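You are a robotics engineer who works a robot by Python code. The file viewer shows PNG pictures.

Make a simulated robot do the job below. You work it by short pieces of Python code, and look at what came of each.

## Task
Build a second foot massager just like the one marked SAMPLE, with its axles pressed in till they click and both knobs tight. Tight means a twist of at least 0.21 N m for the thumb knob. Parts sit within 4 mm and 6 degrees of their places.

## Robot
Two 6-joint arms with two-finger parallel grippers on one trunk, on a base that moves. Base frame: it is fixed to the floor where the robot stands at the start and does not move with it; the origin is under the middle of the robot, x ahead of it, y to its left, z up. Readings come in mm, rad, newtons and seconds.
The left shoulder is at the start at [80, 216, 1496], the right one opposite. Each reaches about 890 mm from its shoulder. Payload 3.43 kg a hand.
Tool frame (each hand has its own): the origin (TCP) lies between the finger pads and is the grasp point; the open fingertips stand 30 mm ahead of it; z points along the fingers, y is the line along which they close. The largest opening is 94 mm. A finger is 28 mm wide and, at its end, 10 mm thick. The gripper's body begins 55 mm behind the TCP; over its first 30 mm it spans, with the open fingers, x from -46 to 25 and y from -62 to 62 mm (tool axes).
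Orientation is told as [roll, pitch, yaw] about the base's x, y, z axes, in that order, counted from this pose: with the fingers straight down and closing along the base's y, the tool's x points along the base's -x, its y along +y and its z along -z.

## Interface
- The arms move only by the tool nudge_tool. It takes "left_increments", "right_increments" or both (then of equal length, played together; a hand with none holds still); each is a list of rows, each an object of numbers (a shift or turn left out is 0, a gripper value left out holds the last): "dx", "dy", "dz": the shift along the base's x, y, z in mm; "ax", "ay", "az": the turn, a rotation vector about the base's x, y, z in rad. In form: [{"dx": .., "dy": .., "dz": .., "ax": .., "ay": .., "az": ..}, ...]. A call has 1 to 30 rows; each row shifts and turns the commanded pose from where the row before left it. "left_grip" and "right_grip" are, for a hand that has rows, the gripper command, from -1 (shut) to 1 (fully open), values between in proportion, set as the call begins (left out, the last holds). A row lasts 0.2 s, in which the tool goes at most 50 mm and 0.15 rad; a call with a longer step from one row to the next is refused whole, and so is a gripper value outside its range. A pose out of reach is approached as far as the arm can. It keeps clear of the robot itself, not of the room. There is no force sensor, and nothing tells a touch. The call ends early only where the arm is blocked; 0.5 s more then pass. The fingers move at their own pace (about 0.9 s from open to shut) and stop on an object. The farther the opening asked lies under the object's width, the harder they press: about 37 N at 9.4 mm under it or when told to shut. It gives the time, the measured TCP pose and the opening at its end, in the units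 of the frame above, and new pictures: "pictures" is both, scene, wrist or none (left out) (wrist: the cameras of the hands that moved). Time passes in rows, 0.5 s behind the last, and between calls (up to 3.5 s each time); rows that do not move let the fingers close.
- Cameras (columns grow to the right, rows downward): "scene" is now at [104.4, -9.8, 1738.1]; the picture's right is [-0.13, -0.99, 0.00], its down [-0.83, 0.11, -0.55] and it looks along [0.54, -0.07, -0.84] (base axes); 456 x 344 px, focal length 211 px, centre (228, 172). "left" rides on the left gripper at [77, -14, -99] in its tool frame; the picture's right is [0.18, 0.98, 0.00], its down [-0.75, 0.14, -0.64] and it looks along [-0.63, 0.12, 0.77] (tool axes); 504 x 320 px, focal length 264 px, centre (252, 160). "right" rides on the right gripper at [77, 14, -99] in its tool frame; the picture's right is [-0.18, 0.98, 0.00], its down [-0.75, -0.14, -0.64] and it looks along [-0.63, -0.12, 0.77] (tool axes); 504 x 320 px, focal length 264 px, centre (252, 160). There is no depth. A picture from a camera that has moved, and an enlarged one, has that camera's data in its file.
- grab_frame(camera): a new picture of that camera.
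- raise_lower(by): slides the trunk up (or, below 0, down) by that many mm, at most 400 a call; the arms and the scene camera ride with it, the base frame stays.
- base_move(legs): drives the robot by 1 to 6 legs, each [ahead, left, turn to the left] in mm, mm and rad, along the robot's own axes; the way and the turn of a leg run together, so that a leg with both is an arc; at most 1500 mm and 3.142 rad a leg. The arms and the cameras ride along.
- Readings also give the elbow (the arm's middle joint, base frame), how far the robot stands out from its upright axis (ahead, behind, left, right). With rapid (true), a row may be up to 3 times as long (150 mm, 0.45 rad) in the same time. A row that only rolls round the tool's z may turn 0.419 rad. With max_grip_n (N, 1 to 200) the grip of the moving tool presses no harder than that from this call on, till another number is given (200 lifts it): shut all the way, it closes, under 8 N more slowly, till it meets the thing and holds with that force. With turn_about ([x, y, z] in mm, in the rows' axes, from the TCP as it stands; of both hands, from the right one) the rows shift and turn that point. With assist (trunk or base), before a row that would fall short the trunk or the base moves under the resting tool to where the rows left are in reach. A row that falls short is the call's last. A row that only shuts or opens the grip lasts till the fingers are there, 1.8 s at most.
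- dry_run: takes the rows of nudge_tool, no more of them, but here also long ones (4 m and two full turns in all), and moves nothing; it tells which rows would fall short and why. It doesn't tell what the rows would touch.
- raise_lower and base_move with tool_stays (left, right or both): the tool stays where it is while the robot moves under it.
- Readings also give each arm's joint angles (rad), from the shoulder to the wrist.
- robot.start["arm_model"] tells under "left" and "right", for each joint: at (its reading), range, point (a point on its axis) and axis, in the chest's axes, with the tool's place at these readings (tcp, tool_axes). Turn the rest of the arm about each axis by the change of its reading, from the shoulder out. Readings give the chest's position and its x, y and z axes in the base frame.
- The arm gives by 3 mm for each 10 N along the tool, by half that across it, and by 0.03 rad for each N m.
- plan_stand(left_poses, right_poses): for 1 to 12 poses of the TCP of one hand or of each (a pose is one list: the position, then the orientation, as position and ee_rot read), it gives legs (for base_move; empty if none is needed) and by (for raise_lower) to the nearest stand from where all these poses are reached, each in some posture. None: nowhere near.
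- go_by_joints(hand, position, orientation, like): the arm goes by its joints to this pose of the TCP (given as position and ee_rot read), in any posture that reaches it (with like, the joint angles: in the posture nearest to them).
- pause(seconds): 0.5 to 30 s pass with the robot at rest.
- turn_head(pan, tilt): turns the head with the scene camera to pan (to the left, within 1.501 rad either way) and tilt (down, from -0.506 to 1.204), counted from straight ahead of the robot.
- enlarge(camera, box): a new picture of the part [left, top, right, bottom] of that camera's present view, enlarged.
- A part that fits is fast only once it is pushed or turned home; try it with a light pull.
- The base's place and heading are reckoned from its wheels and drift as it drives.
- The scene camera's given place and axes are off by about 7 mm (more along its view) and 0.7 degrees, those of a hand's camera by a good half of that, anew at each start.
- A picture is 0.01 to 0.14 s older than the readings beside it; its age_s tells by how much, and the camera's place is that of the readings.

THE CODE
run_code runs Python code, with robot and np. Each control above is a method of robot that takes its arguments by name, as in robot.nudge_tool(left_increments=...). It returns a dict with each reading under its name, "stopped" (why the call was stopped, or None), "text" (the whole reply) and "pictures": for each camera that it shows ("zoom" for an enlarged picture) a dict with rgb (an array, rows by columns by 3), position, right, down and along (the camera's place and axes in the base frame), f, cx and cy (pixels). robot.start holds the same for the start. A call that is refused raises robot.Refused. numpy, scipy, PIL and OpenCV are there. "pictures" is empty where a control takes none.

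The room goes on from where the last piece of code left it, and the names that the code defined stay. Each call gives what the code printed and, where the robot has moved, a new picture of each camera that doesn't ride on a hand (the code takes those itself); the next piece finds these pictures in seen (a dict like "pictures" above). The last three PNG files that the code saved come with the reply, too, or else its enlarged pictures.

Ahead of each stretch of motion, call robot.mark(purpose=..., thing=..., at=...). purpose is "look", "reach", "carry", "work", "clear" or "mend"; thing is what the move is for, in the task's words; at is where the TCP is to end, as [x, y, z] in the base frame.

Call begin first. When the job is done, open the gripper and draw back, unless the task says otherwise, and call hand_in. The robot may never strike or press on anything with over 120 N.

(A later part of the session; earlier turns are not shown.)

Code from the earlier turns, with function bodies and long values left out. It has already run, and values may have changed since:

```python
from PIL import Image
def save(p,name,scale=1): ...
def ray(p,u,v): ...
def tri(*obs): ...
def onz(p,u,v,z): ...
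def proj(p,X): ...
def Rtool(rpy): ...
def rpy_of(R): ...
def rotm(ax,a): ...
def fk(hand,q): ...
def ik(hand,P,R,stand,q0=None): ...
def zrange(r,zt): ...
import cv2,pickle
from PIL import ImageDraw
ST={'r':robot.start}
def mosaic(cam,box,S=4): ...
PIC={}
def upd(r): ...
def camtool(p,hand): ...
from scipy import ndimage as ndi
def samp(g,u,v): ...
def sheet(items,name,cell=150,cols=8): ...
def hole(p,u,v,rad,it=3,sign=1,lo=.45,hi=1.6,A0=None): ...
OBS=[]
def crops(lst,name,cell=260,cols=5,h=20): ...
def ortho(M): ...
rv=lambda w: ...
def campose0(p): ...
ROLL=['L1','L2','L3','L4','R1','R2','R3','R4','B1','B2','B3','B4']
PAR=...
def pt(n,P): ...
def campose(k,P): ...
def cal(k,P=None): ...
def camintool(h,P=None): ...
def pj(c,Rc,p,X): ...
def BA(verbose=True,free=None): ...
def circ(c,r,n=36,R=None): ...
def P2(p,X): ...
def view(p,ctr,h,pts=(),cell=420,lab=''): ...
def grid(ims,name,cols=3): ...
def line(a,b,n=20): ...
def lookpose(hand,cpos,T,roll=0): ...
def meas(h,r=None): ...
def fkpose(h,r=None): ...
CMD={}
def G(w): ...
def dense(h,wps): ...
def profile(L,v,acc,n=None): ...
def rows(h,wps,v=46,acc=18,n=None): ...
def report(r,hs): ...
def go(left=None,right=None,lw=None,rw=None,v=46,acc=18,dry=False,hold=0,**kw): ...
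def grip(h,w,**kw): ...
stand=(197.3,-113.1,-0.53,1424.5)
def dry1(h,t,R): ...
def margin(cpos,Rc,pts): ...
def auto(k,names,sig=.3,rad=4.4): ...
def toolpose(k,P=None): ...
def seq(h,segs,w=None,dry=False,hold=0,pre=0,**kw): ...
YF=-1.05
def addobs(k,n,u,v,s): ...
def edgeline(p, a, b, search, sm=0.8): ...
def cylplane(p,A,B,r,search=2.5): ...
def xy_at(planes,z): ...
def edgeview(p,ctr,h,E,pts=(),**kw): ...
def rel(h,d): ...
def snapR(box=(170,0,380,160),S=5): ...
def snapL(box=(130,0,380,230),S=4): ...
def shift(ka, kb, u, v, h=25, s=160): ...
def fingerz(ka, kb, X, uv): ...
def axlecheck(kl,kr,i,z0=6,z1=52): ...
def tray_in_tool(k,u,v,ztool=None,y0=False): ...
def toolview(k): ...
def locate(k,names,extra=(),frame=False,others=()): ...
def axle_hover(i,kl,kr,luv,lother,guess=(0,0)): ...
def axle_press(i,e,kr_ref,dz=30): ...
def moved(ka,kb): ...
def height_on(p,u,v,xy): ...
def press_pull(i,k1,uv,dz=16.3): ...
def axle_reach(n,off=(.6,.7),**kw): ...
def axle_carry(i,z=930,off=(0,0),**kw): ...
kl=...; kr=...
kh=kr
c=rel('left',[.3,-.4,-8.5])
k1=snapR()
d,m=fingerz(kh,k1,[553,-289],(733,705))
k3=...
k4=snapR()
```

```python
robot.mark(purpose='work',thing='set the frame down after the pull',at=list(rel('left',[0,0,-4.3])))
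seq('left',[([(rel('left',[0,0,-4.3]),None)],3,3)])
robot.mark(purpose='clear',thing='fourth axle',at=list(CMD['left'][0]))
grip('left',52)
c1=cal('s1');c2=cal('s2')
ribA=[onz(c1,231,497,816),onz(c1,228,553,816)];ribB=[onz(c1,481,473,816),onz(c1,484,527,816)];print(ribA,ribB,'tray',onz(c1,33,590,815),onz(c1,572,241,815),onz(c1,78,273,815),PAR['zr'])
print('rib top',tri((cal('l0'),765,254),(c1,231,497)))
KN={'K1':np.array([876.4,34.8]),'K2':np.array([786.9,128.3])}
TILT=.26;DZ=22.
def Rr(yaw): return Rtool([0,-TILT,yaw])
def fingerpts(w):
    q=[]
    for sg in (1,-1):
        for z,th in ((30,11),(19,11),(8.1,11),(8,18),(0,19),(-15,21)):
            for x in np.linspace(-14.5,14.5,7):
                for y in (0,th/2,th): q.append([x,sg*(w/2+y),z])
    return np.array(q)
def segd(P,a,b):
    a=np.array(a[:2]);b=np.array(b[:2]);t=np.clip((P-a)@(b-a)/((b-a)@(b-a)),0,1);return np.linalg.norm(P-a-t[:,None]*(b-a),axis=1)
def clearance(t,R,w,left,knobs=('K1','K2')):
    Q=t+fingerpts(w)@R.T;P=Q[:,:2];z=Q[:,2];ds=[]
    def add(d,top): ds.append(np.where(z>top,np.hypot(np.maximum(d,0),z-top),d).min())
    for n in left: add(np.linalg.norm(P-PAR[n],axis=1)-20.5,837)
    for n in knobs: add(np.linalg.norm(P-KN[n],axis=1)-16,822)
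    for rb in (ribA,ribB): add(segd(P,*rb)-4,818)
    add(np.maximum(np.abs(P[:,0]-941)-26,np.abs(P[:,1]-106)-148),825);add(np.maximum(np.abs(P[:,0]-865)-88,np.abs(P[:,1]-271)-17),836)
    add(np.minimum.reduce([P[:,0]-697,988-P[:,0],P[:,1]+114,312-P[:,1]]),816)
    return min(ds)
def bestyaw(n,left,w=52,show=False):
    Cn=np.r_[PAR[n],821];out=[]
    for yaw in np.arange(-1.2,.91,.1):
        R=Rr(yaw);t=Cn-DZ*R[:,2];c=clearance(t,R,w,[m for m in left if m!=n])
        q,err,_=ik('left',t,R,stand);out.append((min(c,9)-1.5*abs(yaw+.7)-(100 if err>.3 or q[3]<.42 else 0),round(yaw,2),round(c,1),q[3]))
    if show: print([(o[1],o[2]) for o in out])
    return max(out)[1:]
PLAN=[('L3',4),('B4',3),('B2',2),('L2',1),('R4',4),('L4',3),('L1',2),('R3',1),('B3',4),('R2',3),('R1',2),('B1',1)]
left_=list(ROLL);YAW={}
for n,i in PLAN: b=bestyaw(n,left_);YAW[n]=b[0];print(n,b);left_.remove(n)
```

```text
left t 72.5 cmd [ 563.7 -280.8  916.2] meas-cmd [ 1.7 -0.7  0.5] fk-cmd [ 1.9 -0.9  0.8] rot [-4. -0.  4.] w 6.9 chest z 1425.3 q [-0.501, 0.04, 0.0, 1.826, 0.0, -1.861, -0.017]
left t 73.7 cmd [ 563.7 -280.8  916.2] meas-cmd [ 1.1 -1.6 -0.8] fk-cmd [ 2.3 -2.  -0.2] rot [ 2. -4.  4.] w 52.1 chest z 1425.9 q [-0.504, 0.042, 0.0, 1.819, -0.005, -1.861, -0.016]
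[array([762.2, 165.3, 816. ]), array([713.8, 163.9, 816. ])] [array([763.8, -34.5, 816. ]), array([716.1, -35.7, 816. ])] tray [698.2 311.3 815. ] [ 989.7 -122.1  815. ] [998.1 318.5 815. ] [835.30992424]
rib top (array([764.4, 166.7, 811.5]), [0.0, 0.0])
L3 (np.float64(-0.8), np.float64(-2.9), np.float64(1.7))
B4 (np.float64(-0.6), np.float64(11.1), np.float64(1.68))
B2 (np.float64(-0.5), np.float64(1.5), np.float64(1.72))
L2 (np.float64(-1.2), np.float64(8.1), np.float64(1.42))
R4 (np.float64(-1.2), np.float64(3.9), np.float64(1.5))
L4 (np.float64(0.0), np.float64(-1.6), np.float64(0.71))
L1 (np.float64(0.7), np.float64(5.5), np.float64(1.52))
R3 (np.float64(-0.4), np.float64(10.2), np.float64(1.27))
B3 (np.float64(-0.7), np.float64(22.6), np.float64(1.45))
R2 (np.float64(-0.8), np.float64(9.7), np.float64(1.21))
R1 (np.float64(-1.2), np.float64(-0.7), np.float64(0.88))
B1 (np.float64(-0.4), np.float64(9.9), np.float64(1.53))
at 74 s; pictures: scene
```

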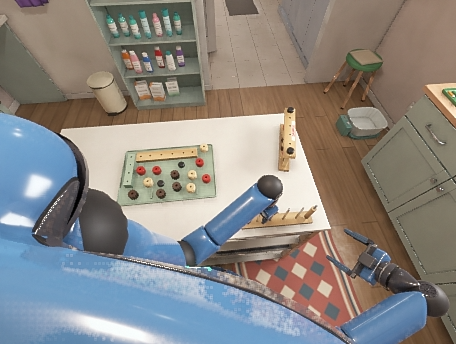

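```python
c0=cal('s0_tray');cl1=cal('l1');cr0=cal('r0');cr2=cal('r2');cl0=cal('l0')
print('rim near-right corner',tri((c0,562,331),(cl0,38,57),(cr0,932,574)))
def rect(x0,x1,y0,y1,z,n=40): return np.vstack([line([x0,y0,z],[x1,y0,z],n),line([x1,y0,z],[x1,y1,z],n),line([x1,y1,z],[x0,y1,z],n),line([x0,y1,z],[x0,y0,z],n)])
def barpts(f,z,n=60):
    d=np.array([np.cos(f[2]),np.sin(f[2]),0]);e=np.array([-d[1],d[0],0]);c=np.array([f[0],f[1],z]);q=[c+a*148*d+b*25*e for a,b in ((1,1),(1,-1),(-1,-1),(-1,1))]
    return np.vstack([line(q[i],q[(i+1)%4],n if i%2 else 12) for i in range(4)])
PIC['s4']=mosaic('scene',[110,135,225,210],6);locate('s4',['b2','b3','b4','b5','b6','L1','L2','L3','L4','R2','R3','R4','B2','B3','B4']);c4=cal('s4')
pts=[rect(699,999,-121,316,811,80),barpts(PAR['bar'],PAR['bar'][3])]
grid([view(c4,[955,-75,821],65,pts),view(cl1,[955,-75,821],65,pts),view(cr2,[730,-90,815],60,pts),view(c4,[760,-40,821],85,pts),view(cl1,[760,-40,821],85,pts),view(c4,[780,210,821],110,pts)],'a.png')
```

```text
rim near-right corner (array([ 699.2, -120.7,  806.9]), [1.4, 3.9, 3.4])
rms 0.3 big []
at 74 s; pictures: a.png
```

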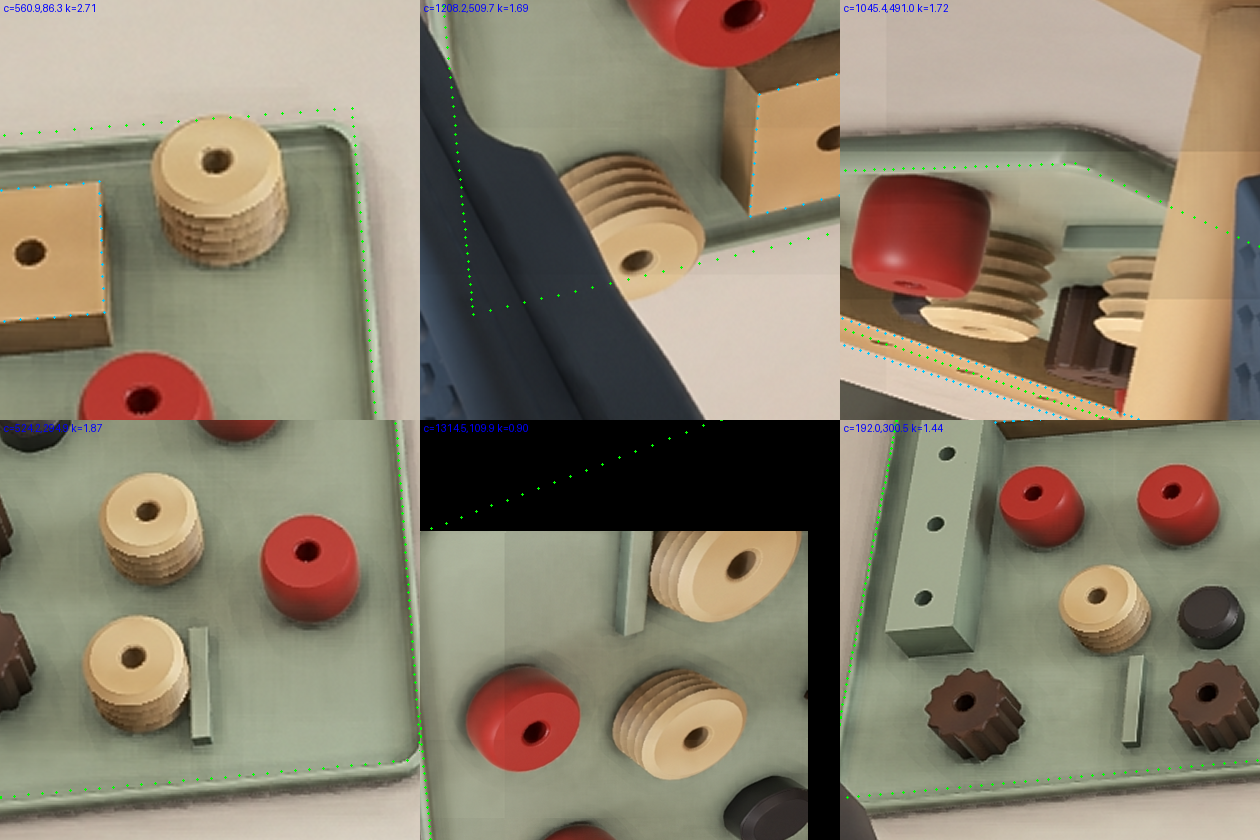

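```python
ribA=[onz(c1,231,497,812),onz(c1,228,553,812)];ribB=[onz(c1,481,473,812),onz(c1,484,527,812)]
DZS={'L':28.,'B':28.,'R':23.}
def clearance(t,R,w,left,knobs=('K1','K2')):
    Q=t+fingerpts(w)@R.T;P=Q[:,:2];z=Q[:,2];ds=[]
    def add(d,top): ds.append(np.where(z>top,np.hypot(np.maximum(d,0),z-top),d).min())
    for n in left: add(np.linalg.norm(P-PAR[n],axis=1)-20.5,837)
    for n in knobs: add(np.linalg.norm(P-KN[n],axis=1)-16,822)
    for rb in (ribA,ribB): add(segd(P,*rb)-3.5,812.5)
    add(np.maximum(np.abs(P[:,0]-941)-26,np.abs(P[:,1]-106.4)-148),824.5);add(np.maximum(np.abs(P[:,0]-865)-88,np.abs(P[:,1]-271.5)-16),836)
    add(np.minimum.reduce([P[:,0]-700,986-P[:,0],P[:,1]+116,312-P[:,1]]),812.5)
    return min(ds)
IKC={}
def bestyaw(n,left,w=52,show=False):
    Cn=np.r_[PAR[n],821];out=[]
    for yaw in np.round(np.arange(-1.7,.91,.1),1):
        R=Rr(yaw);t=Cn-DZS[n[0]]*R[:,2];c=clearance(t,R,w,[m for m in left if m!=n])
        if (n,yaw) not in IKC: IKC[n,yaw]=ik('left',t,R,stand)
        q,err,_=IKC[n,yaw];out.append((min(c,7)-1.5*abs(yaw+.8)-(100 if err>.3 or q[3]<.4 else 0),float(yaw),round(float(c),1),float(q[3])))
    if show: print([(o[1],o[2],o[3]) for o in out])
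    return max(out)
left_=list(ROLL);YAW={};PLAN=[]
for col,i in [('L',4),('B',3),('B',2),('L',1),('R',4),('L',3),('L',2),('R',1),('B',4),('R',3),('R',2),('B',1)]:
    b,n=max((bestyaw(n,left_),n) for n in left_ if n[0]==col);YAW[n]=b[1];PLAN.append((n,i));print(n,i,b[1:]);left_.remove(n)
bestyaw('L4',['L4'],show=True);bestyaw('R1',['R1'],show=True)
```

```text
L2 4 (-0.7, 7.2, 1.53)
B3 3 (-0.6, 7.1, 1.49)
B4 2 (-0.9, 9.0, 1.66)
L1 1 (-1.4, 7.9, 1.27)
R2 4 (-0.8, 10.5, 1.22)
L3 3 (-0.9, 6.0, 1.71)
L4 2 (-0.8, 5.3, 0.66)
R3 1 (-0.5, 7.8, 1.26)
B1 4 (-0.4, 7.7, 1.55)
R4 3 (-1.2, 8.1, 1.5)
R1 2 (-1.5, 10.7, 0.74)
B2 1 (0.2, 7.3, 1.79)
[(-1.7, 2.8, 0.22), (-1.6, 2.8, 0.22), (-1.5, 2.8, 0.22), (-1.4, 2.8, 0.22), (-1.3, 2.8, 0.22), (-1.2, 2.8, 0.34), (-1.1, 2.8, 0.48), (-1.0, 2.8, 0.55), (-0.9, 4.1, 0.61), (-0.8, 5.3, 0.66), (-0.7, 3.4, 0.7), (-0.6, 2.3, 0.73), (-0.5, 1.1, 0.75), (-0.4, -2.4, 0.76), (-0.3, -2.4, 0.77), (-0.2, -2.0, 0.78), (-0.1, -1.2, 0.77), (0.0, -0.0, 0.77), (0.1, -0.4, 0.75), (0.2, -1.2, 0.73), (0.3, -1.8, 0.71), (0.4, -2.8, 0.67), (0.5, -2.5, 0.63), (0.6, -1.8, 0.57), (0.7, -0.7, 0.5), (0.8, 0.8, 0.39), (0.9, 2.6, 0.22)]
[(-1.7, 8.4, 0.64), (-1.6, 12.4, 0.69), (-1.5, 10.7, 0.74), (-1.4, 6.8, 0.79), (-1.3, 4.0, 0.84), (-1.2, 0.5, 0.88), (-1.1, -2.7, 0.92), (-1.0, -5.7, 0.96), (-0.9, -8.2, 1.0), (-0.8, -10.3, 1.03), (-0.7, -12.0, 1.06), (-0.6, -13.3, 1.09), (-0.5, -14.0, 1.12), (-0.4, -14.3, 1.14), (-0.3, -14.2, 1.16), (-0.2, -13.5, 1.18), (-0.1, -12.4, 1.2), (0.0, -10.9, 1.21), (0.1, -10.3, 1.22), (0.2, -9.2, 1.23), (0.3, -7.8, 1.23), (0.4, -7.1, 1.23), (0.5, -6.9, 1.23), (0.6, -6.3, 1.23), (0.7, -5.3, 1.22), (0.8, -4.0, 1.21), (0.9, -2.2, 1.19)]
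at 74 s; pictures: none, as the robot has not moved
```

```python
BIAS=np.array([.7,-.6,0.]);REM=list(ROLL)
def roller_reach(n,up=None,stop=0,**kw):
    p,Rc=CMD['left'];R=Rr(YAW[n]);t=np.r_[PAR[n],821]-DZS[n[0]]*R[:,2]-BIAS;zt=max(p[2]+8,968)
    robot.mark(purpose='reach',thing={'L':'light','R':'red','B':'brown'}[n[0]]+' roller',at=list(t+[0,0,stop]))
    a=np.array([p[0]+55,p[1]+25,zt+2]);b=t+[0,0,42];m=.5*(a+b)+[15,-5,12]
    segs=[([([p[0],p[1],zt-4],Rr(YF))],30,22),([(a,Rr(YF)),(m,Rr((YF+YAW[n])/2)),(b,R)],48,22)]
    if stop<42: segs.append(([(t+[0,0,stop],None)],18,12))
    return seq('left',segs,**kw)
r=roller_reach('L2')
if r: kl=snapL((0,0,504,240),3);save(PIC[kl],'b.png');kr=snapR((170,0,380,200));KREF=kr;save(PIC[kr],'c.png')
```

```text
left t 77.8 cmd [803.4 -12.1 848.1] meas-cmd [ 1.3 -0.4 15.9] fk-cmd [-0.3 -0.7 16.1] rot [ 20. -36.   1.] w 51.6 chest z 1425.0 q [0.49, 0.077, 0.0, 1.585, 0.141, -1.422, -0.672]
at 78 s; pictures: scene, b.png, c.png
```

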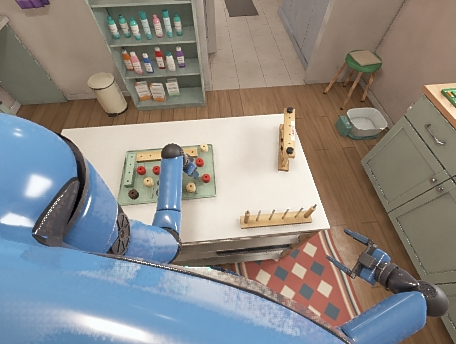

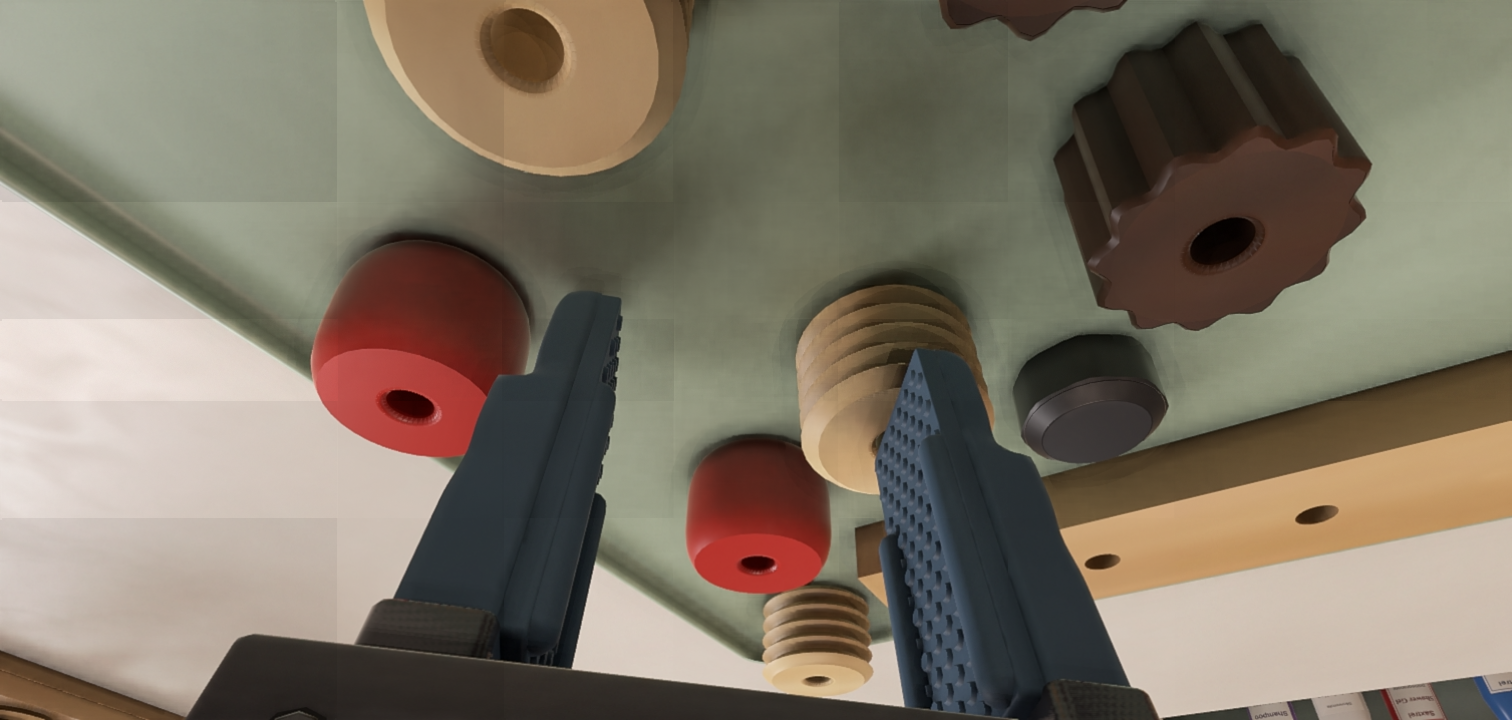

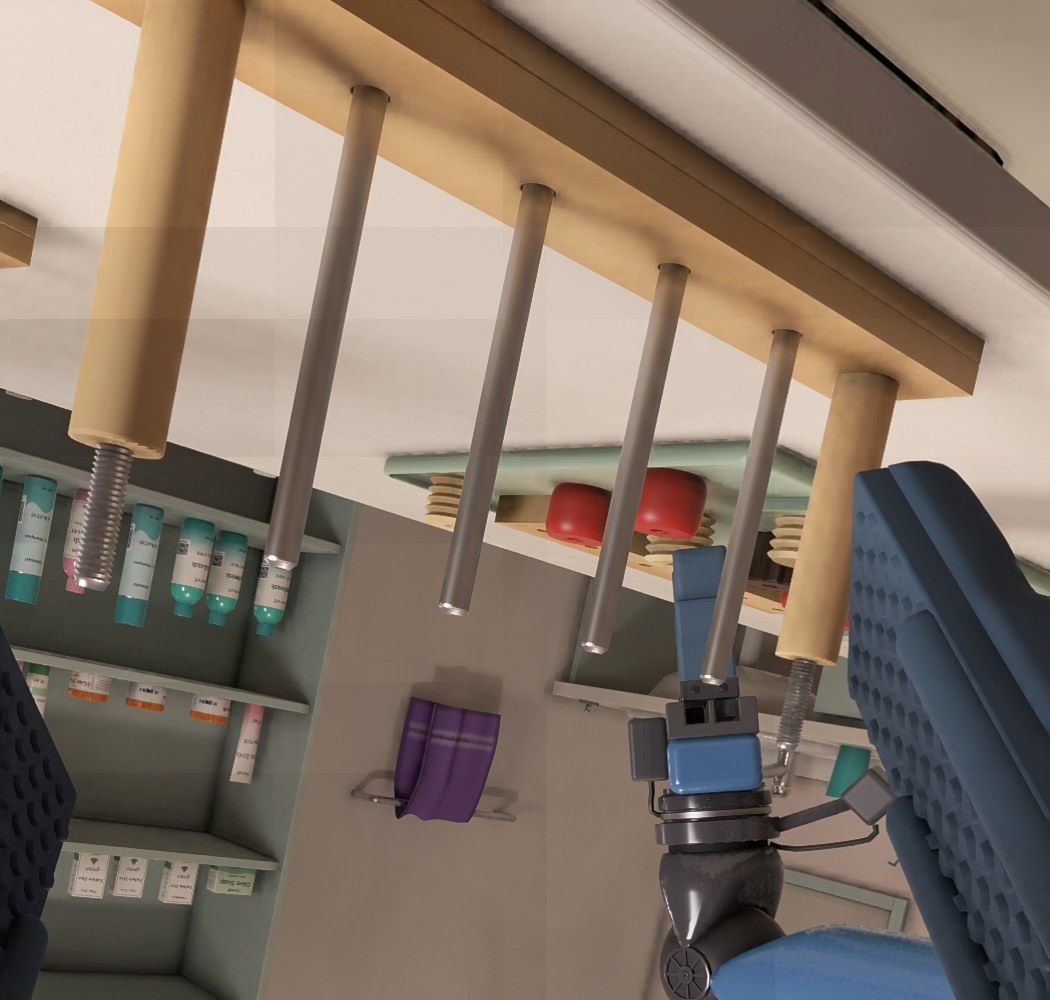

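```python
it=locate(kl,['L3','R4','R3','B3','L4','b5','b6']);sheet(it,'a.png')
t,R=toolpose(kl);print(np.round(t,1),rpy_of(R));p=cal(kl)
print('roller hole at',onz(p,895,443,835.5),'was',PAR['L2'],'pred px',P2(p,pt('L2',PAR)))
print('finger +y tip centre',t+R@[0,31,29])
sv=CMD['left'];CMD['left']=(np.array([563.7,-280.8,916.2]),Rtool([0,0,YF]))
n='L2';p0=CMD['left'][0];R_=Rr(YAW[n]);t_=np.r_[PAR[n],821]-DZS[n[0]]*R_[:,2]-BIAS;zt=968
a=np.array([p0[0]+55,p0[1]+25,zt+2]);b=t_+[0,0,42];m=.5*(a+b)+[15,-5,12];pos=p0.copy()
for wps,v,acc in [([([p0[0],p0[1],zt-4],Rr(YF))],30,22),([(a,Rr(YF)),(m,Rr((YF+YAW[n])/2)),(b,R_)],48,22),([(t_,None)],18,12)]:
    rr,CMD['left']=rows('left',wps,v,acc)
    for q in rr: pos=pos+[q['dx'],q['dy'],q['dz']];print(np.round(pos),ik('left',pos,Rr(-.9),stand)[0])
CMD['left']=sv
print(ST['r']['text'])
save(mosaic('scene',[150,140,225,205],6),'c.png',2)
```

```text
rms 9.24 big [('l44', 'L3', [3.2, -2.3]), ('l44', 'b6', [33.3, 7.9])]
rms 1.37 big [('l44', 'L3', [3.3, -2.4])]
[803.8 -12.  863.8] [ 0.0401411  -0.27789347 -0.71006341]
roller hole at [842.7  -1.4 835.5] was [809.63608957 -17.38265918] pred px [750.52709389 374.80770528]
finger +y tip centre [830.49906713   7.43487269 837.15199392]
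[ 564. -281.  926.] [-0.52 -0.1   0.    1.99 -0.04 -1.63  0.14]
[ 564. -281.  943.] [-0.52 -0.09  0.    2.03 -0.04 -1.68  0.14]
[ 564. -281.  958.] [-0.52 -0.08  0.    2.07 -0.04 -1.73  0.14]
[ 564. -281.  964.] [-0.52 -0.07  0.    2.08 -0.04 -1.75  0.14]
[ 580. -275.  967.] [-0.47 -0.06  0.    2.08 -0.03 -1.76  0.09]
[ 615. -258.  970.] [-0.35 -0.04  0.    2.07  0.01 -1.77 -0.02]
[ 653. -228.  967.] [-0.2  -0.03  0.    2.04  0.04 -1.76 -0.16]
[ 685. -193.  958.] [-0.06 -0.03  0.    2.01  0.08 -1.74 -0.29]
[ 713. -156.  947.] [ 0.08 -0.02  0.    1.97  0.11 -1.72 -0.42]
[ 740. -119.  936.] [ 0.21  0.    0.    1.91  0.14 -1.69 -0.55]
[766. -81. 921.] [ 0.33  0.04  0.    1.82  0.17 -1.66 -0.67]
[787. -44. 905.] [ 0.44  0.07  0.    1.73  0.19 -1.62 -0.78]
[799. -21. 894.] [ 0.5   0.1   0.    1.66  0.2  -1.59 -0.85]
[803. -12. 890.] [ 0.52  0.11  0.    1.64  0.2  -1.58 -0.87]
[803. -12. 882.] [ 0.52  0.11  0.    1.61  0.2  -1.56 -0.88]
[803. -12. 866.] [ 0.52  0.11  0.    1.57  0.2  -1.51 -0.89]
[803. -12. 853.] [ 0.52  0.11  0.    1.52  0.2  -1.47 -0.9 ]
[803. -12. 848.] [ 0.52  0.11  0.    1.51  0.2  -1.45 -0.9 ]
t: 77.8
left_position: [804.7, -12.5, 864.0]
left_ee_rot: [0.04, -0.275, -0.71]
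left_gripper_width: 51.6
left_joint angles: [0.49, 0.077, 0.0, 1.585, 0.141, -1.422, -0.672]
left_elbow: [443.5, 29.8, 1066.0]
right_position: [397.0, -521.6, 962.0]
right_ee_rot: [-0.529, -0.834, 1.194]
right_gripper_width: 94.0
right_joint angles: [0.688, -0.201, 0.0, 1.943, 0.969, -1.808, -1.957]
right_elbow: [144.7, -307.2, 1062.9]
left joints allow a turn about the tool's z of: [2.269, -3.665]
trunk travel left (down, up): [-755.0, 85.0]
robot x, y, heading: [197.2, -113.0, -0.529]
stands out: [502.0, 409.0, 447.0, 462.0]
chest position: [191.7, -114.3, 1425.0]
chest axes: [[0.8638, -0.5038, 0.0032], [0.5037, 0.8638, 0.0023], [-0.0039, -0.0004, 1.0]]
head pan, tilt: [0.419, 1.03]
at 78 s; pictures: a.png, c.png
```

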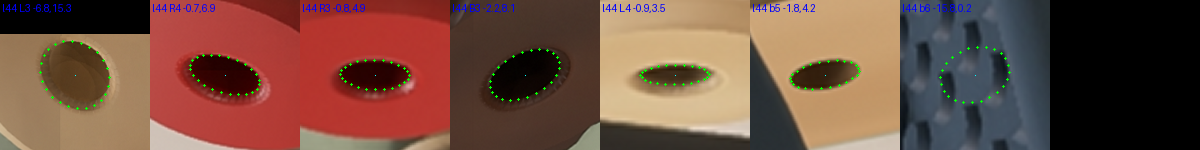

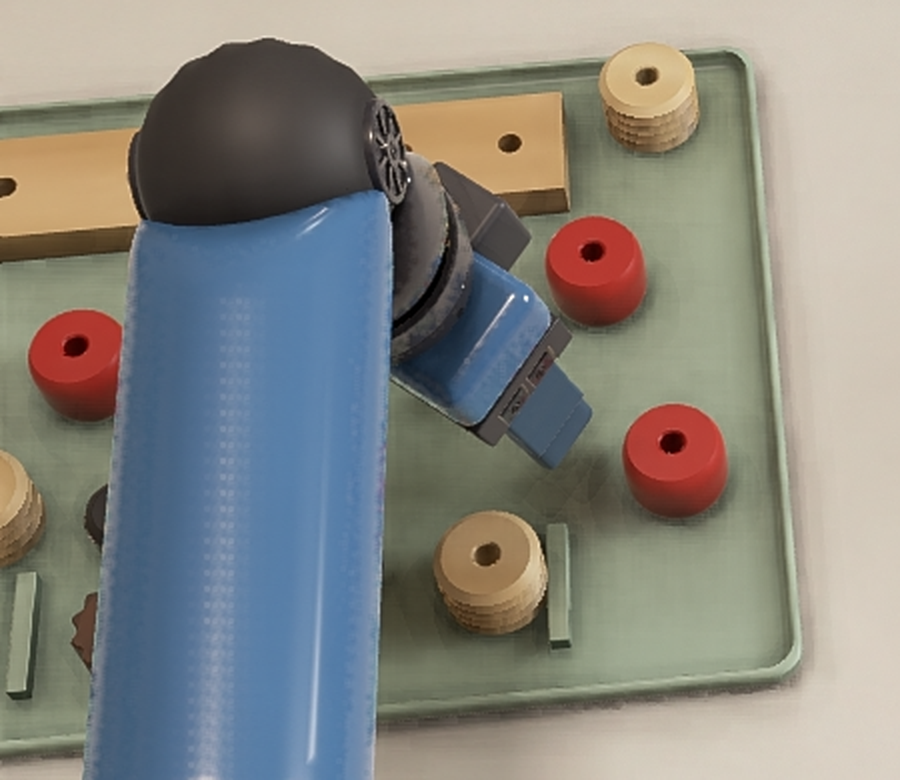

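```python
PAR['L2']=np.array([842.7,-1.4]);OBS[:]=[o for o in OBS if o[1]!='L2'];IKC={k:v for k,v in IKC.items() if k[0]!='L2'}
b=bestyaw('L2',REM,show=True);print(b);YAW['L2']=b[1]
def grasp_pose(n): R=Rr(YAW[n]);return np.r_[PAR[n],821]-DZS[n[0]]*R[:,2],R
t,R=grasp_pose('L2');c=t-BIAS+[0,0,40]
robot.mark(purpose='mend',thing='lift the finger off the light roller',at=list(c))
r=seq('left',[([(rel('left',[0,0,45]),None)],16,12),([(c,R)],20,12)])
kl=snapL((0,0,504,240),3);save(PIC[kl],'b.png')
```

```text
[(-1.7, 9.0, 1.17), (-1.6, 6.3, 1.2), (-1.5, 4.2, 1.23), (-1.4, 0.6, 1.26), (-1.3, -2.6, 1.28), (-1.2, -5.0, 1.31), (-1.1, -5.9, 1.33), (-1.0, -5.0, 1.35), (-0.9, -4.0, 1.37), (-0.8, -3.5, 1.39), (-0.7, -3.5, 1.41), (-0.6, -3.9, 1.42), (-0.5, -4.8, 1.44), (-0.4, -4.2, 1.44), (-0.3, -2.1, 1.45), (-0.2, 0.8, 1.46), (-0.1, -0.3, 1.46), (0.0, -0.3, 1.46), (0.1, 1.2, 1.45), (0.2, 1.5, 1.45), (0.3, 2.2, 1.44), (0.4, 3.5, 1.43), (0.5, 2.7, 1.42), (0.6, 1.3, 1.4), (0.7, -0.3, 1.38), (0.8, -3.9, 1.37), (0.9, -6.2, 1.34)]
(np.float64(5.65), -1.7, 9.0, 1.17)
left t 82.4 cmd [842.9   6.3 888.1] meas-cmd [-1.  -0.2  0. ] fk-cmd [-0.4 -1.7  0.2] rot [4. 2. 4.] w 52.3 chest z 1426.3 q [0.578, 0.335, 0.0, 1.321, 0.255, -1.7, -1.721]
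at 82 s; pictures: scene, b.png
```

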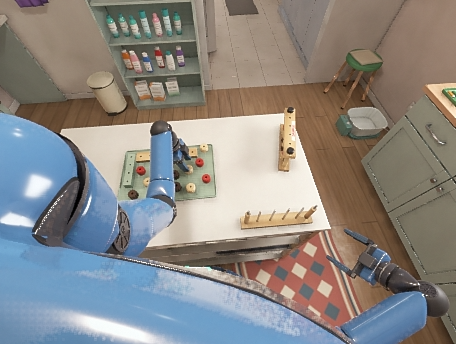

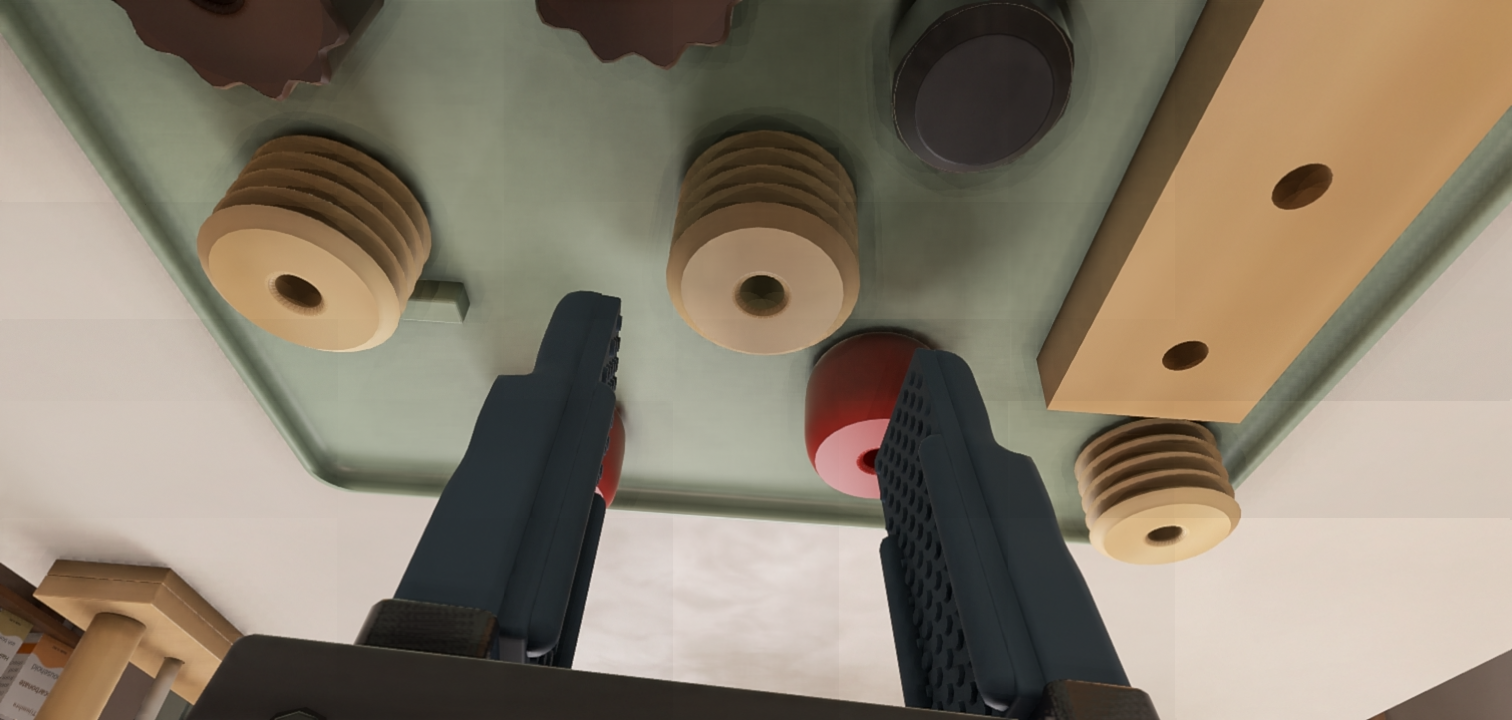

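```python
def visible(k,names,w):
    p=cal(k);t,R=toolpose(k);out=[]
    hull=[]
    for sg in (1,-1):
        q=[[x,sg*(w/2+y),z] for x in(-16,16) for z,th in((31,12),(8,19),(-50,28)) for y in(-1,th)];hull.append(cv2.convexHull(P2(p,t+np.array(q)@R.T).astype(np.float32)))
    for n in names:
        X=pt(n,PAR);d=(X-p['position'])@p['along']
        if d<30: continue
        c=P2(p,X);r_=7*p['f']/d;u1=(c[0]-p['cx'])/p['f']*792+756;v1=(c[1]-p['cy'])/p['f']*792+480
        if not(r_<c[0]<p['rgb'].shape[1]-r_ and r_<c[1]<p['rgb'].shape[0]-r_) or v1>605+(u1-250)*.11: continue
        if any(cv2.pointPolygonTest(h,(float(c[0]),float(c[1])),True)>-r_ for h in hull): continue
        out.append(n)
    return out
def roller_look(n,k):
    names=visible(k,[m for m in REM if m!=n]+['b%d'%i for i in range(1,7)],ST['r']['left_gripper_width'])
    it=locate(k,names) if names else [];PAR.setdefault('e_'+k,np.zeros(6))
    it+=auto(k,[n]);o=OBS.pop();X=onz(cal(k),o[2],o[3],PAR['zr'][0]);t,R=toolpose(k)
    print(names,'roller',X[:2],'moved',np.round(X[:2]-PAR[n],1),'true-cmd',np.round(t-CMD['left'][0],1));sheet(it,'a.png',cell=110,cols=10)
    PAR[n]=X[:2].copy();return t-CMD['left'][0]
err=roller_look('L2',kl)
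```

```text
rms 0.9 big []
['L3', 'L4', 'b5', 'b6'] roller [841.6  -2.2] moved [-1.1 -0.8] true-cmd [ 0.1 -1.1 -1.6]
at 82 s; pictures: a.png
```

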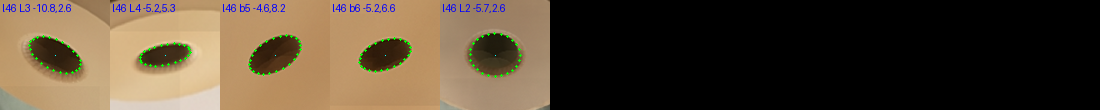

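```python
def roller_down(n,err):
    t,R=grasp_pose(n);c=t-[err[0],err[1],err[2]*.5]
    robot.mark(purpose='reach',thing={'L':'light','R':'red','B':'brown'}[n[0]]+' roller',at=list(c))
    r=seq('left',[([(c,None)],11,7)]);dz=fkpose('left')[0][2]-c[2]
    if r is None or dz>3.5: print('NOT FREE',dz);return None
    grip('left',25);return True
ok=roller_down('L2',err)
kl=snapL((130,0,380,230),4);save(PIC[kl],'b.png')
```

```text
left t 83.6 cmd [842.4   6.1 848.9] meas-cmd [ 0.8 -2.8 -1.2] fk-cmd [ 2.  -3.1  0.2] rot [4. 2. 4.] w 52.3 chest z 1426.3 q [0.574, 0.353, 0.0, 1.171, 0.253, -1.571, -1.749]
left t 84.4 cmd [842.4   6.1 848.9] meas-cmd [ 1.1 -3.3 -1.4] fk-cmd [ 0.5 -2.9 -0.1] rot [4. 2. 4.] w 38.6 chest z 1426.3 q [0.574, 0.349, 0.0, 1.176, 0.251, -1.573, -1.749]
at 84 s; pictures: scene, b.png
```

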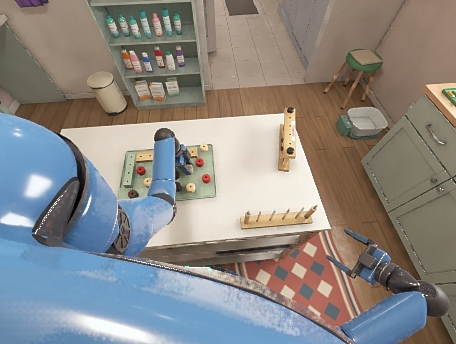

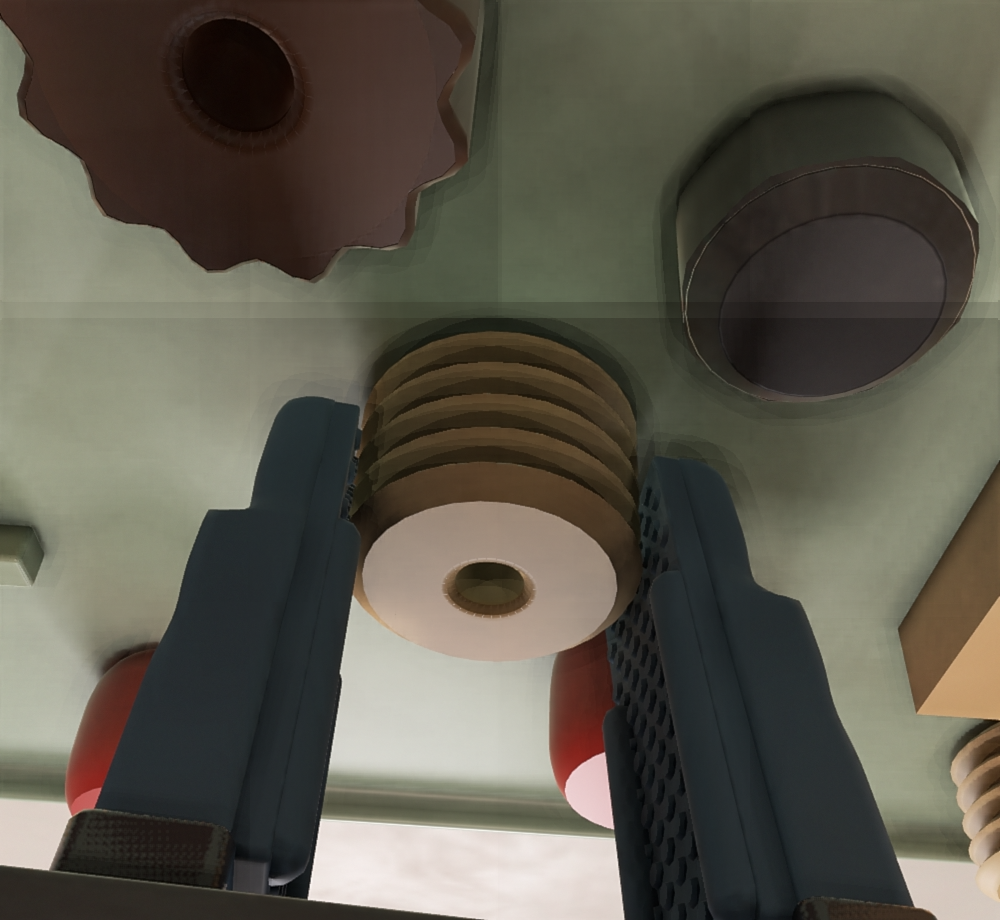

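```python
_pt0=pt
def pt(n,P):
    if n[0]=='t': return _pt0('h'+n[1],P)+[0,0,108.4]
    return _pt0(n,P)
RB=(170,0,380,200)
KREF=snapR(RB)
crops([(KREF,*P2(cal(KREF),pt(n,PAR)),25) for n in ['s2','t4','t3','t2','t1','s1','h4','h3','h2','h1']],'a.png',cell=250)
```

```text
at 84 s; pictures: a.png
```

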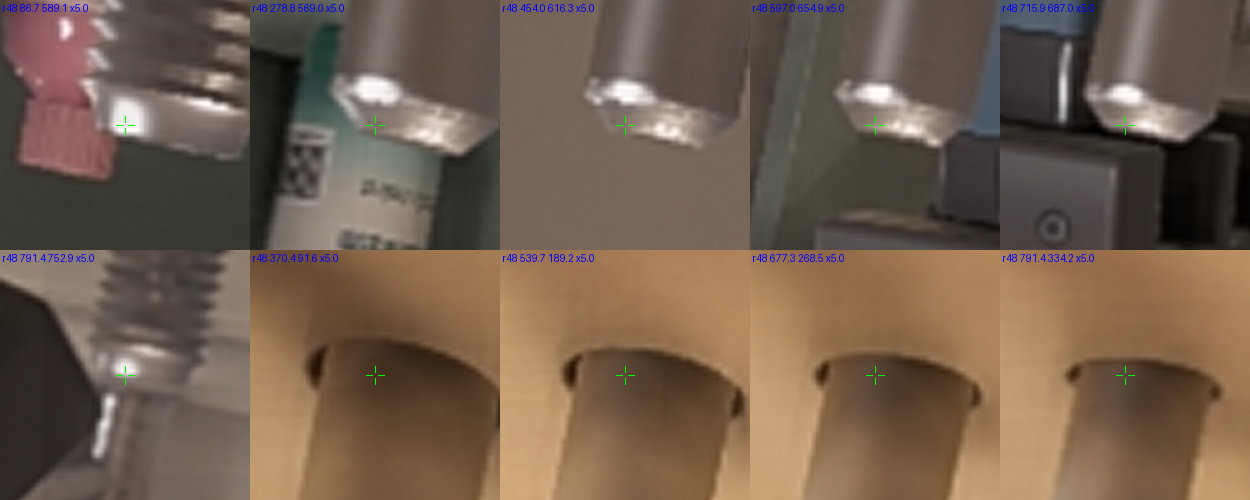

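```python
offs=dict(s2=(8.5,3.5),t4=(7.5,3),t3=(6.5,2),t2=(5.5,2),t1=(5.5,1.5),s1=(4,2.5),h4=(6,2.5),h3=(5.5,1.5),h2=(4.8,2),h1=(3.8,1.7))
REFPX={n:P2(cal(KREF),pt(n,PAR))+o for n,o in offs.items()}
def trackR(k,frame=True,skip=(),others=()):
    ex=[]
    for n,q in REFPX.items():
        if n in skip: continue
        d,m=shift(KREF,k,q[0],q[1]-(9 if n[0]!='h' else 0),13 if n[0]!='h' else 22,22)
        if m>.8: ex.append((n,*(q+d),1.))
    locate(k,[],ex,frame=frame,others=others);return [e[0] for e in ex]
print(trackR(KREF),PAR['frame'])
def roller_in_tool(k,n):
    tv=toolview(k);R=Rr(0);up=R.T@[0,0,1.];X=np.array([0,0,DZS[n[0]]])+14.5*up;c=P2(tv,X)
    e1=R.T@[1.,0,0];J=np.array([P2(tv,X+4.5*e1)-c,P2(tv,X+[0,4.5,0])-c]).T;w,V=np.linalg.eigh(J@J.T);A0=V@np.diag(np.sqrt(w))@V.T;r_=np.sqrt(w[1])
    L=np.log(tv['rgb'].astype(float)@[.6,.3,.1]+25);g=ndi.gaussian_filter(L,np.sqrt(w[0])*.6)-ndi.gaussian_filter(L,r_*1.1);h=int(r_*.9);u0,v0=int(c[0]),int(c[1]);sub=g[v0-h:v0+h+1,u0-h:u0+h+1];j=np.unravel_index(sub.argmin(),sub.shape)
    cc,A,e=hole(tv,u0-h+j[1]+.5,v0-h+j[0]+.5,r_,A0=A0);o,d=ray(tv,*cc);Y=o+d*((X-o)@up)/(d@up)
    return Y-14.5*up,(tv,cc,A,n),cc
def roller_carry(n,i,cin,gap=5,**kw):
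    p,Rc=CMD['left'];R=Rr(YF);T=pt('t%d'%i,PAR);c=T+[0,0,gap+15]-R@cin-BIAS
    robot.mark(purpose='carry',thing={'L':'light','R':'red','B':'brown'}[n[0]]+' roller onto axle %d'%i,at=list(c))
    a=p+[0,0,50];b=c+[75,15,14];m=.5*(a+b);m[2]=min(b[2]-8,a[2]+65)
    sh=np.array([375,33]);rad=np.linalg.norm(m[:2]-sh)
    if rad<400: m[:2]=sh+(m[:2]-sh)*400/rad
    return seq('left',[([(a,None)],25,18),([(m,Rr((YF+YAW[n])/2)),(b,R),(c+[0,0,13],R)],44,14),([(c,None)],6,5)],**kw)
cin,it,cc=roller_in_tool(kl,'L2');print(cin);sheet([it],'a.png',cell=200,cols=1)
r=roller_carry('L2',4,cin)
if r: kl=snapL((130,0,380,230),4);save(PIC[kl],'b.png');kr=snapR(RB);save(PIC[kr],'c.png')
```

```text
rms 0.49 big []
['s2', 't4', 't3', 't2', 't1', 's1', 'h4', 'h3', 'h2', 'h1'] [ 562.79375394 -362.0540438    -1.58027769  818.9971746 ]
[-0.09258566  0.47970625 28.02462978]
left t 89.6 cmd [ 557.3 -436.4  974.5] meas-cmd [ 1.3 -2.5 -0.1] fk-cmd [ 1.9 -2.   1.4] rot [-1.  2.  2.] w 38.6 chest z 1426.3 q [-0.689, 0.305, 0.0, 1.641, -0.042, -1.689, 0.161]
at 90 s; pictures: scene, a.png, b.png, c.png
```

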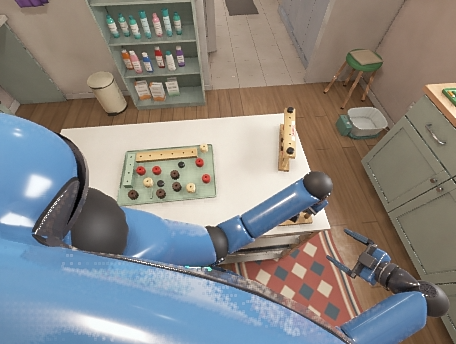

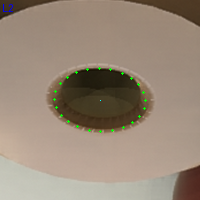

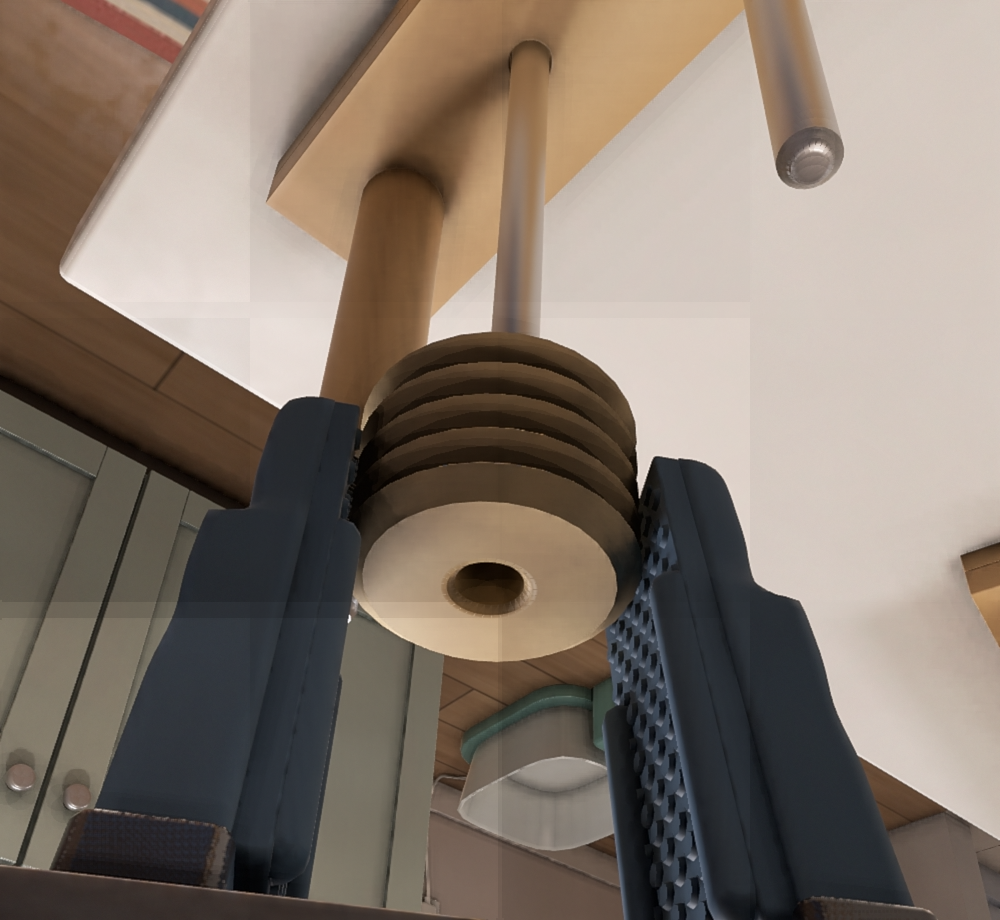

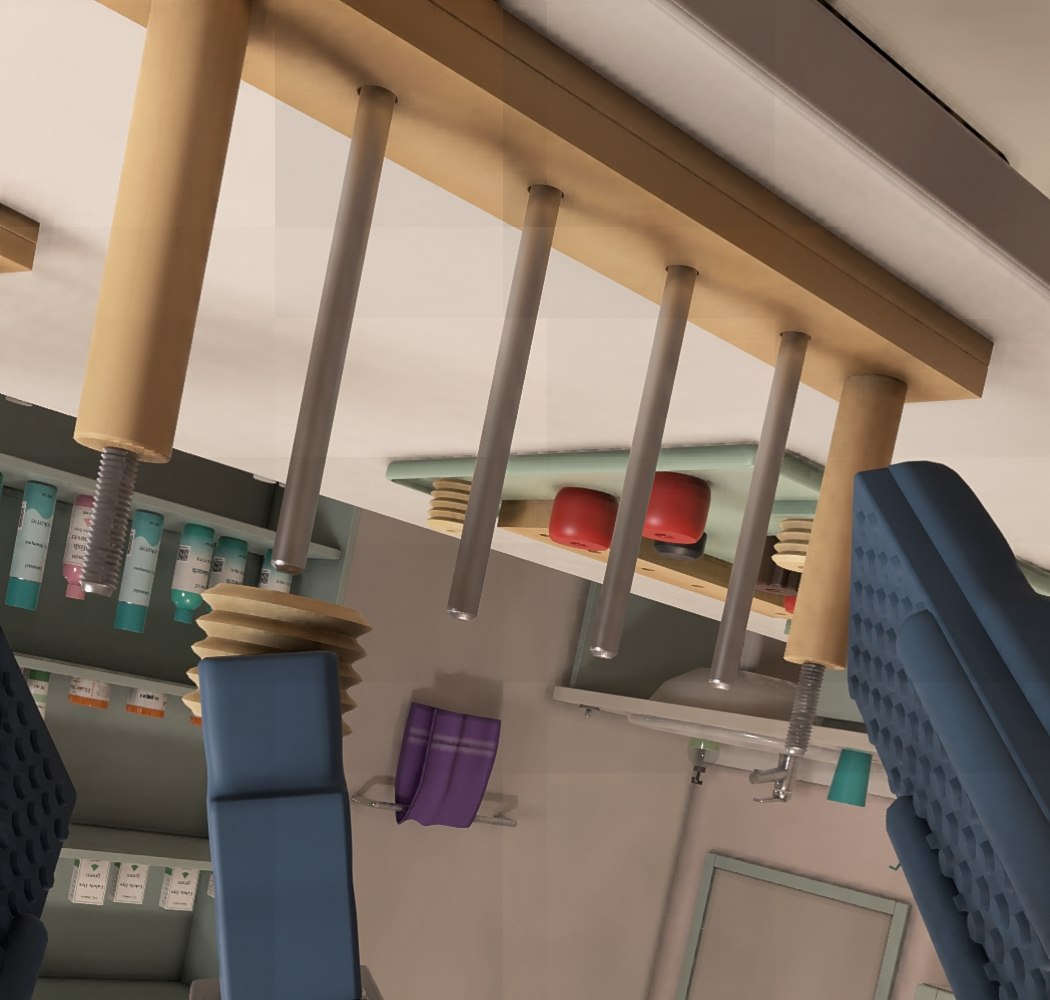

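```python
K=8
def rectify(p,X,s0,s1,z0,z1):
    d=np.r_[np.array(X[:2])-p['position'][:2],0];D=np.linalg.norm(d);d/=D;e=np.array([d[1],-d[0],0])
    S,Z=np.meshgrid(np.arange(s0,s1,1/K)+.5/K,np.arange(z1,z0,-1/K)-.5/K)
    q=P2(p,np.array(X)+S[...,None]*e+Z[...,None]*[0,0,1]).astype(np.float32)-.5
    return cv2.remap(p['rgb'],q[...,0],q[...,1],cv2.INTER_CUBIC),e,S[0],Z[:,0]
def gradmag(im,sx=1.5):
    L=np.log(im.astype(float)+20);return np.sqrt(np.linalg.norm(np.stack([ndi.gaussian_filter(L[...,c],(1,sx),order=(0,1)) for c in range(3)],-1),axis=-1))
def pairfit(g,S,Z,z0,z1,rs,search,free=False):
    gg=g[(Z>=z0)&(Z<=z1)];cs=np.arange(-search,search,.0625);rs=np.atleast_1d(rs)
    f=lambda x: np.stack([np.interp(x.ravel(),S,row).reshape(x.shape) for row in gg])
    sc=np.sqrt(f(cs[:,None]-rs)*f(cs[:,None]+rs))
    if free: tot=sc.max(2).mean(0);return cs[tot.argmax()],np.median(rs[sc[:,tot.argmax()].argmax(1)])
    sc=sc.mean(0);i,j=np.unravel_index(sc.argmax(),sc.shape);return cs[i],rs[j]
def mark(im,S,Z,vl=(),hl=()):
    I=Image.fromarray(np.clip(255*(im/255.)**.75,0,255).astype(np.uint8));d=ImageDraw.Draw(I);X=lambda s:(s-S[0])*K+.5;Y=lambda z:(Z[0]-z)*K+.5
    for s,z0,z1,c in vl:
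        for z in np.arange(z0,z1,1.): d.line([X(s),Y(z),X(s),Y(z+.4)],fill=c)
    for z in hl: d.line([0,Y(z),14,Y(z)],fill=(0,255,255));d.text((16,Y(z)-5),str(z),fill=(0,255,255))
    return I
def roller_hover(n,i,kl,kr,lev,gap=5):
    trackR(kr,skip=('t%d'%i,),frame=False);PAR.setdefault('e_'+kl,np.zeros(6));T=pt('t%d'%i,PAR);pr_,pl_=cal(kr),cal(kl);gr,cy=(0,255,0),(0,255,255)
    im,eR,S,Z=rectify(pr_,T,-30,30,-22,40);g=gradmag(im)
    aR,r1=pairfit(g,S,Z,-16,-3,np.arange(3.7,4.3,.06),3)
    cR,r2=pairfit(g,S,Z,gap+1.5,gap+(11 if n[0]!='R' else 8),np.arange(16,20.6,.12),5,free=True)
    I1=mark(im,S,Z,[(aR-r1,-16,-3,gr),(aR+r1,-16,-3,gr),(cR-20,gap,gap+30,cy),(cR+20,gap,gap+30,cy),(cR,0,gap+10,cy),(aR,-8,0,gr)],(0,5,10))
    im,eL,S,Z=rectify(pl_,T,-30,30,-50,52);g=gradmag(im)
    aL,r3=pairfit(g,S,Z,-50 if lev<3 else -33,-26,np.arange(3.8,4.2,.06),4.5)
    cin,it,cc=roller_in_tool(kl,n);o,d=ray(pl_,*cc);nrm=np.array([-eL[1],eL[0],0]);Y=o+d*((T-o)@nrm)/(d@nrm);cL=(Y-T)@eL
    I2=mark(im,S,Z,[(aL-r3,-50,-26,gr),(aL+r3,-50,-26,gr),(cL,20,50,cy),(cL-20,5,35,cy),(cL+20,5,35,cy)],(0,))
    e=np.linalg.solve([eR[:2],eL[:2]],[cR-aR,cL-aL])
    Sx=Image.new('RGB',(I1.width+I2.width,I2.height));Sx.paste(I1,(0,0));Sx.paste(I2,(I1.width,0));Sx.save('a.png')
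    print('right: axle %.2f roller %.2f (r %.1f %.1f)  left: axle %.2f roller %.2f'%(aR,cR,r1,r2,aL,cL),'roller-axle',np.round(e,2),'in tool',np.round(cin,1))
    return e
e=roller_hover('L2',4,kl,kr,1)
```

```text
rms 0.55 big []
right: axle -0.06 roller -1.88 (r 4.0 18.8)  left: axle -0.56 roller 1.42 roller-axle [-2.82  0.38] in tool [ 0.1  0.1 28. ]
at 90 s; pictures: a.png
```

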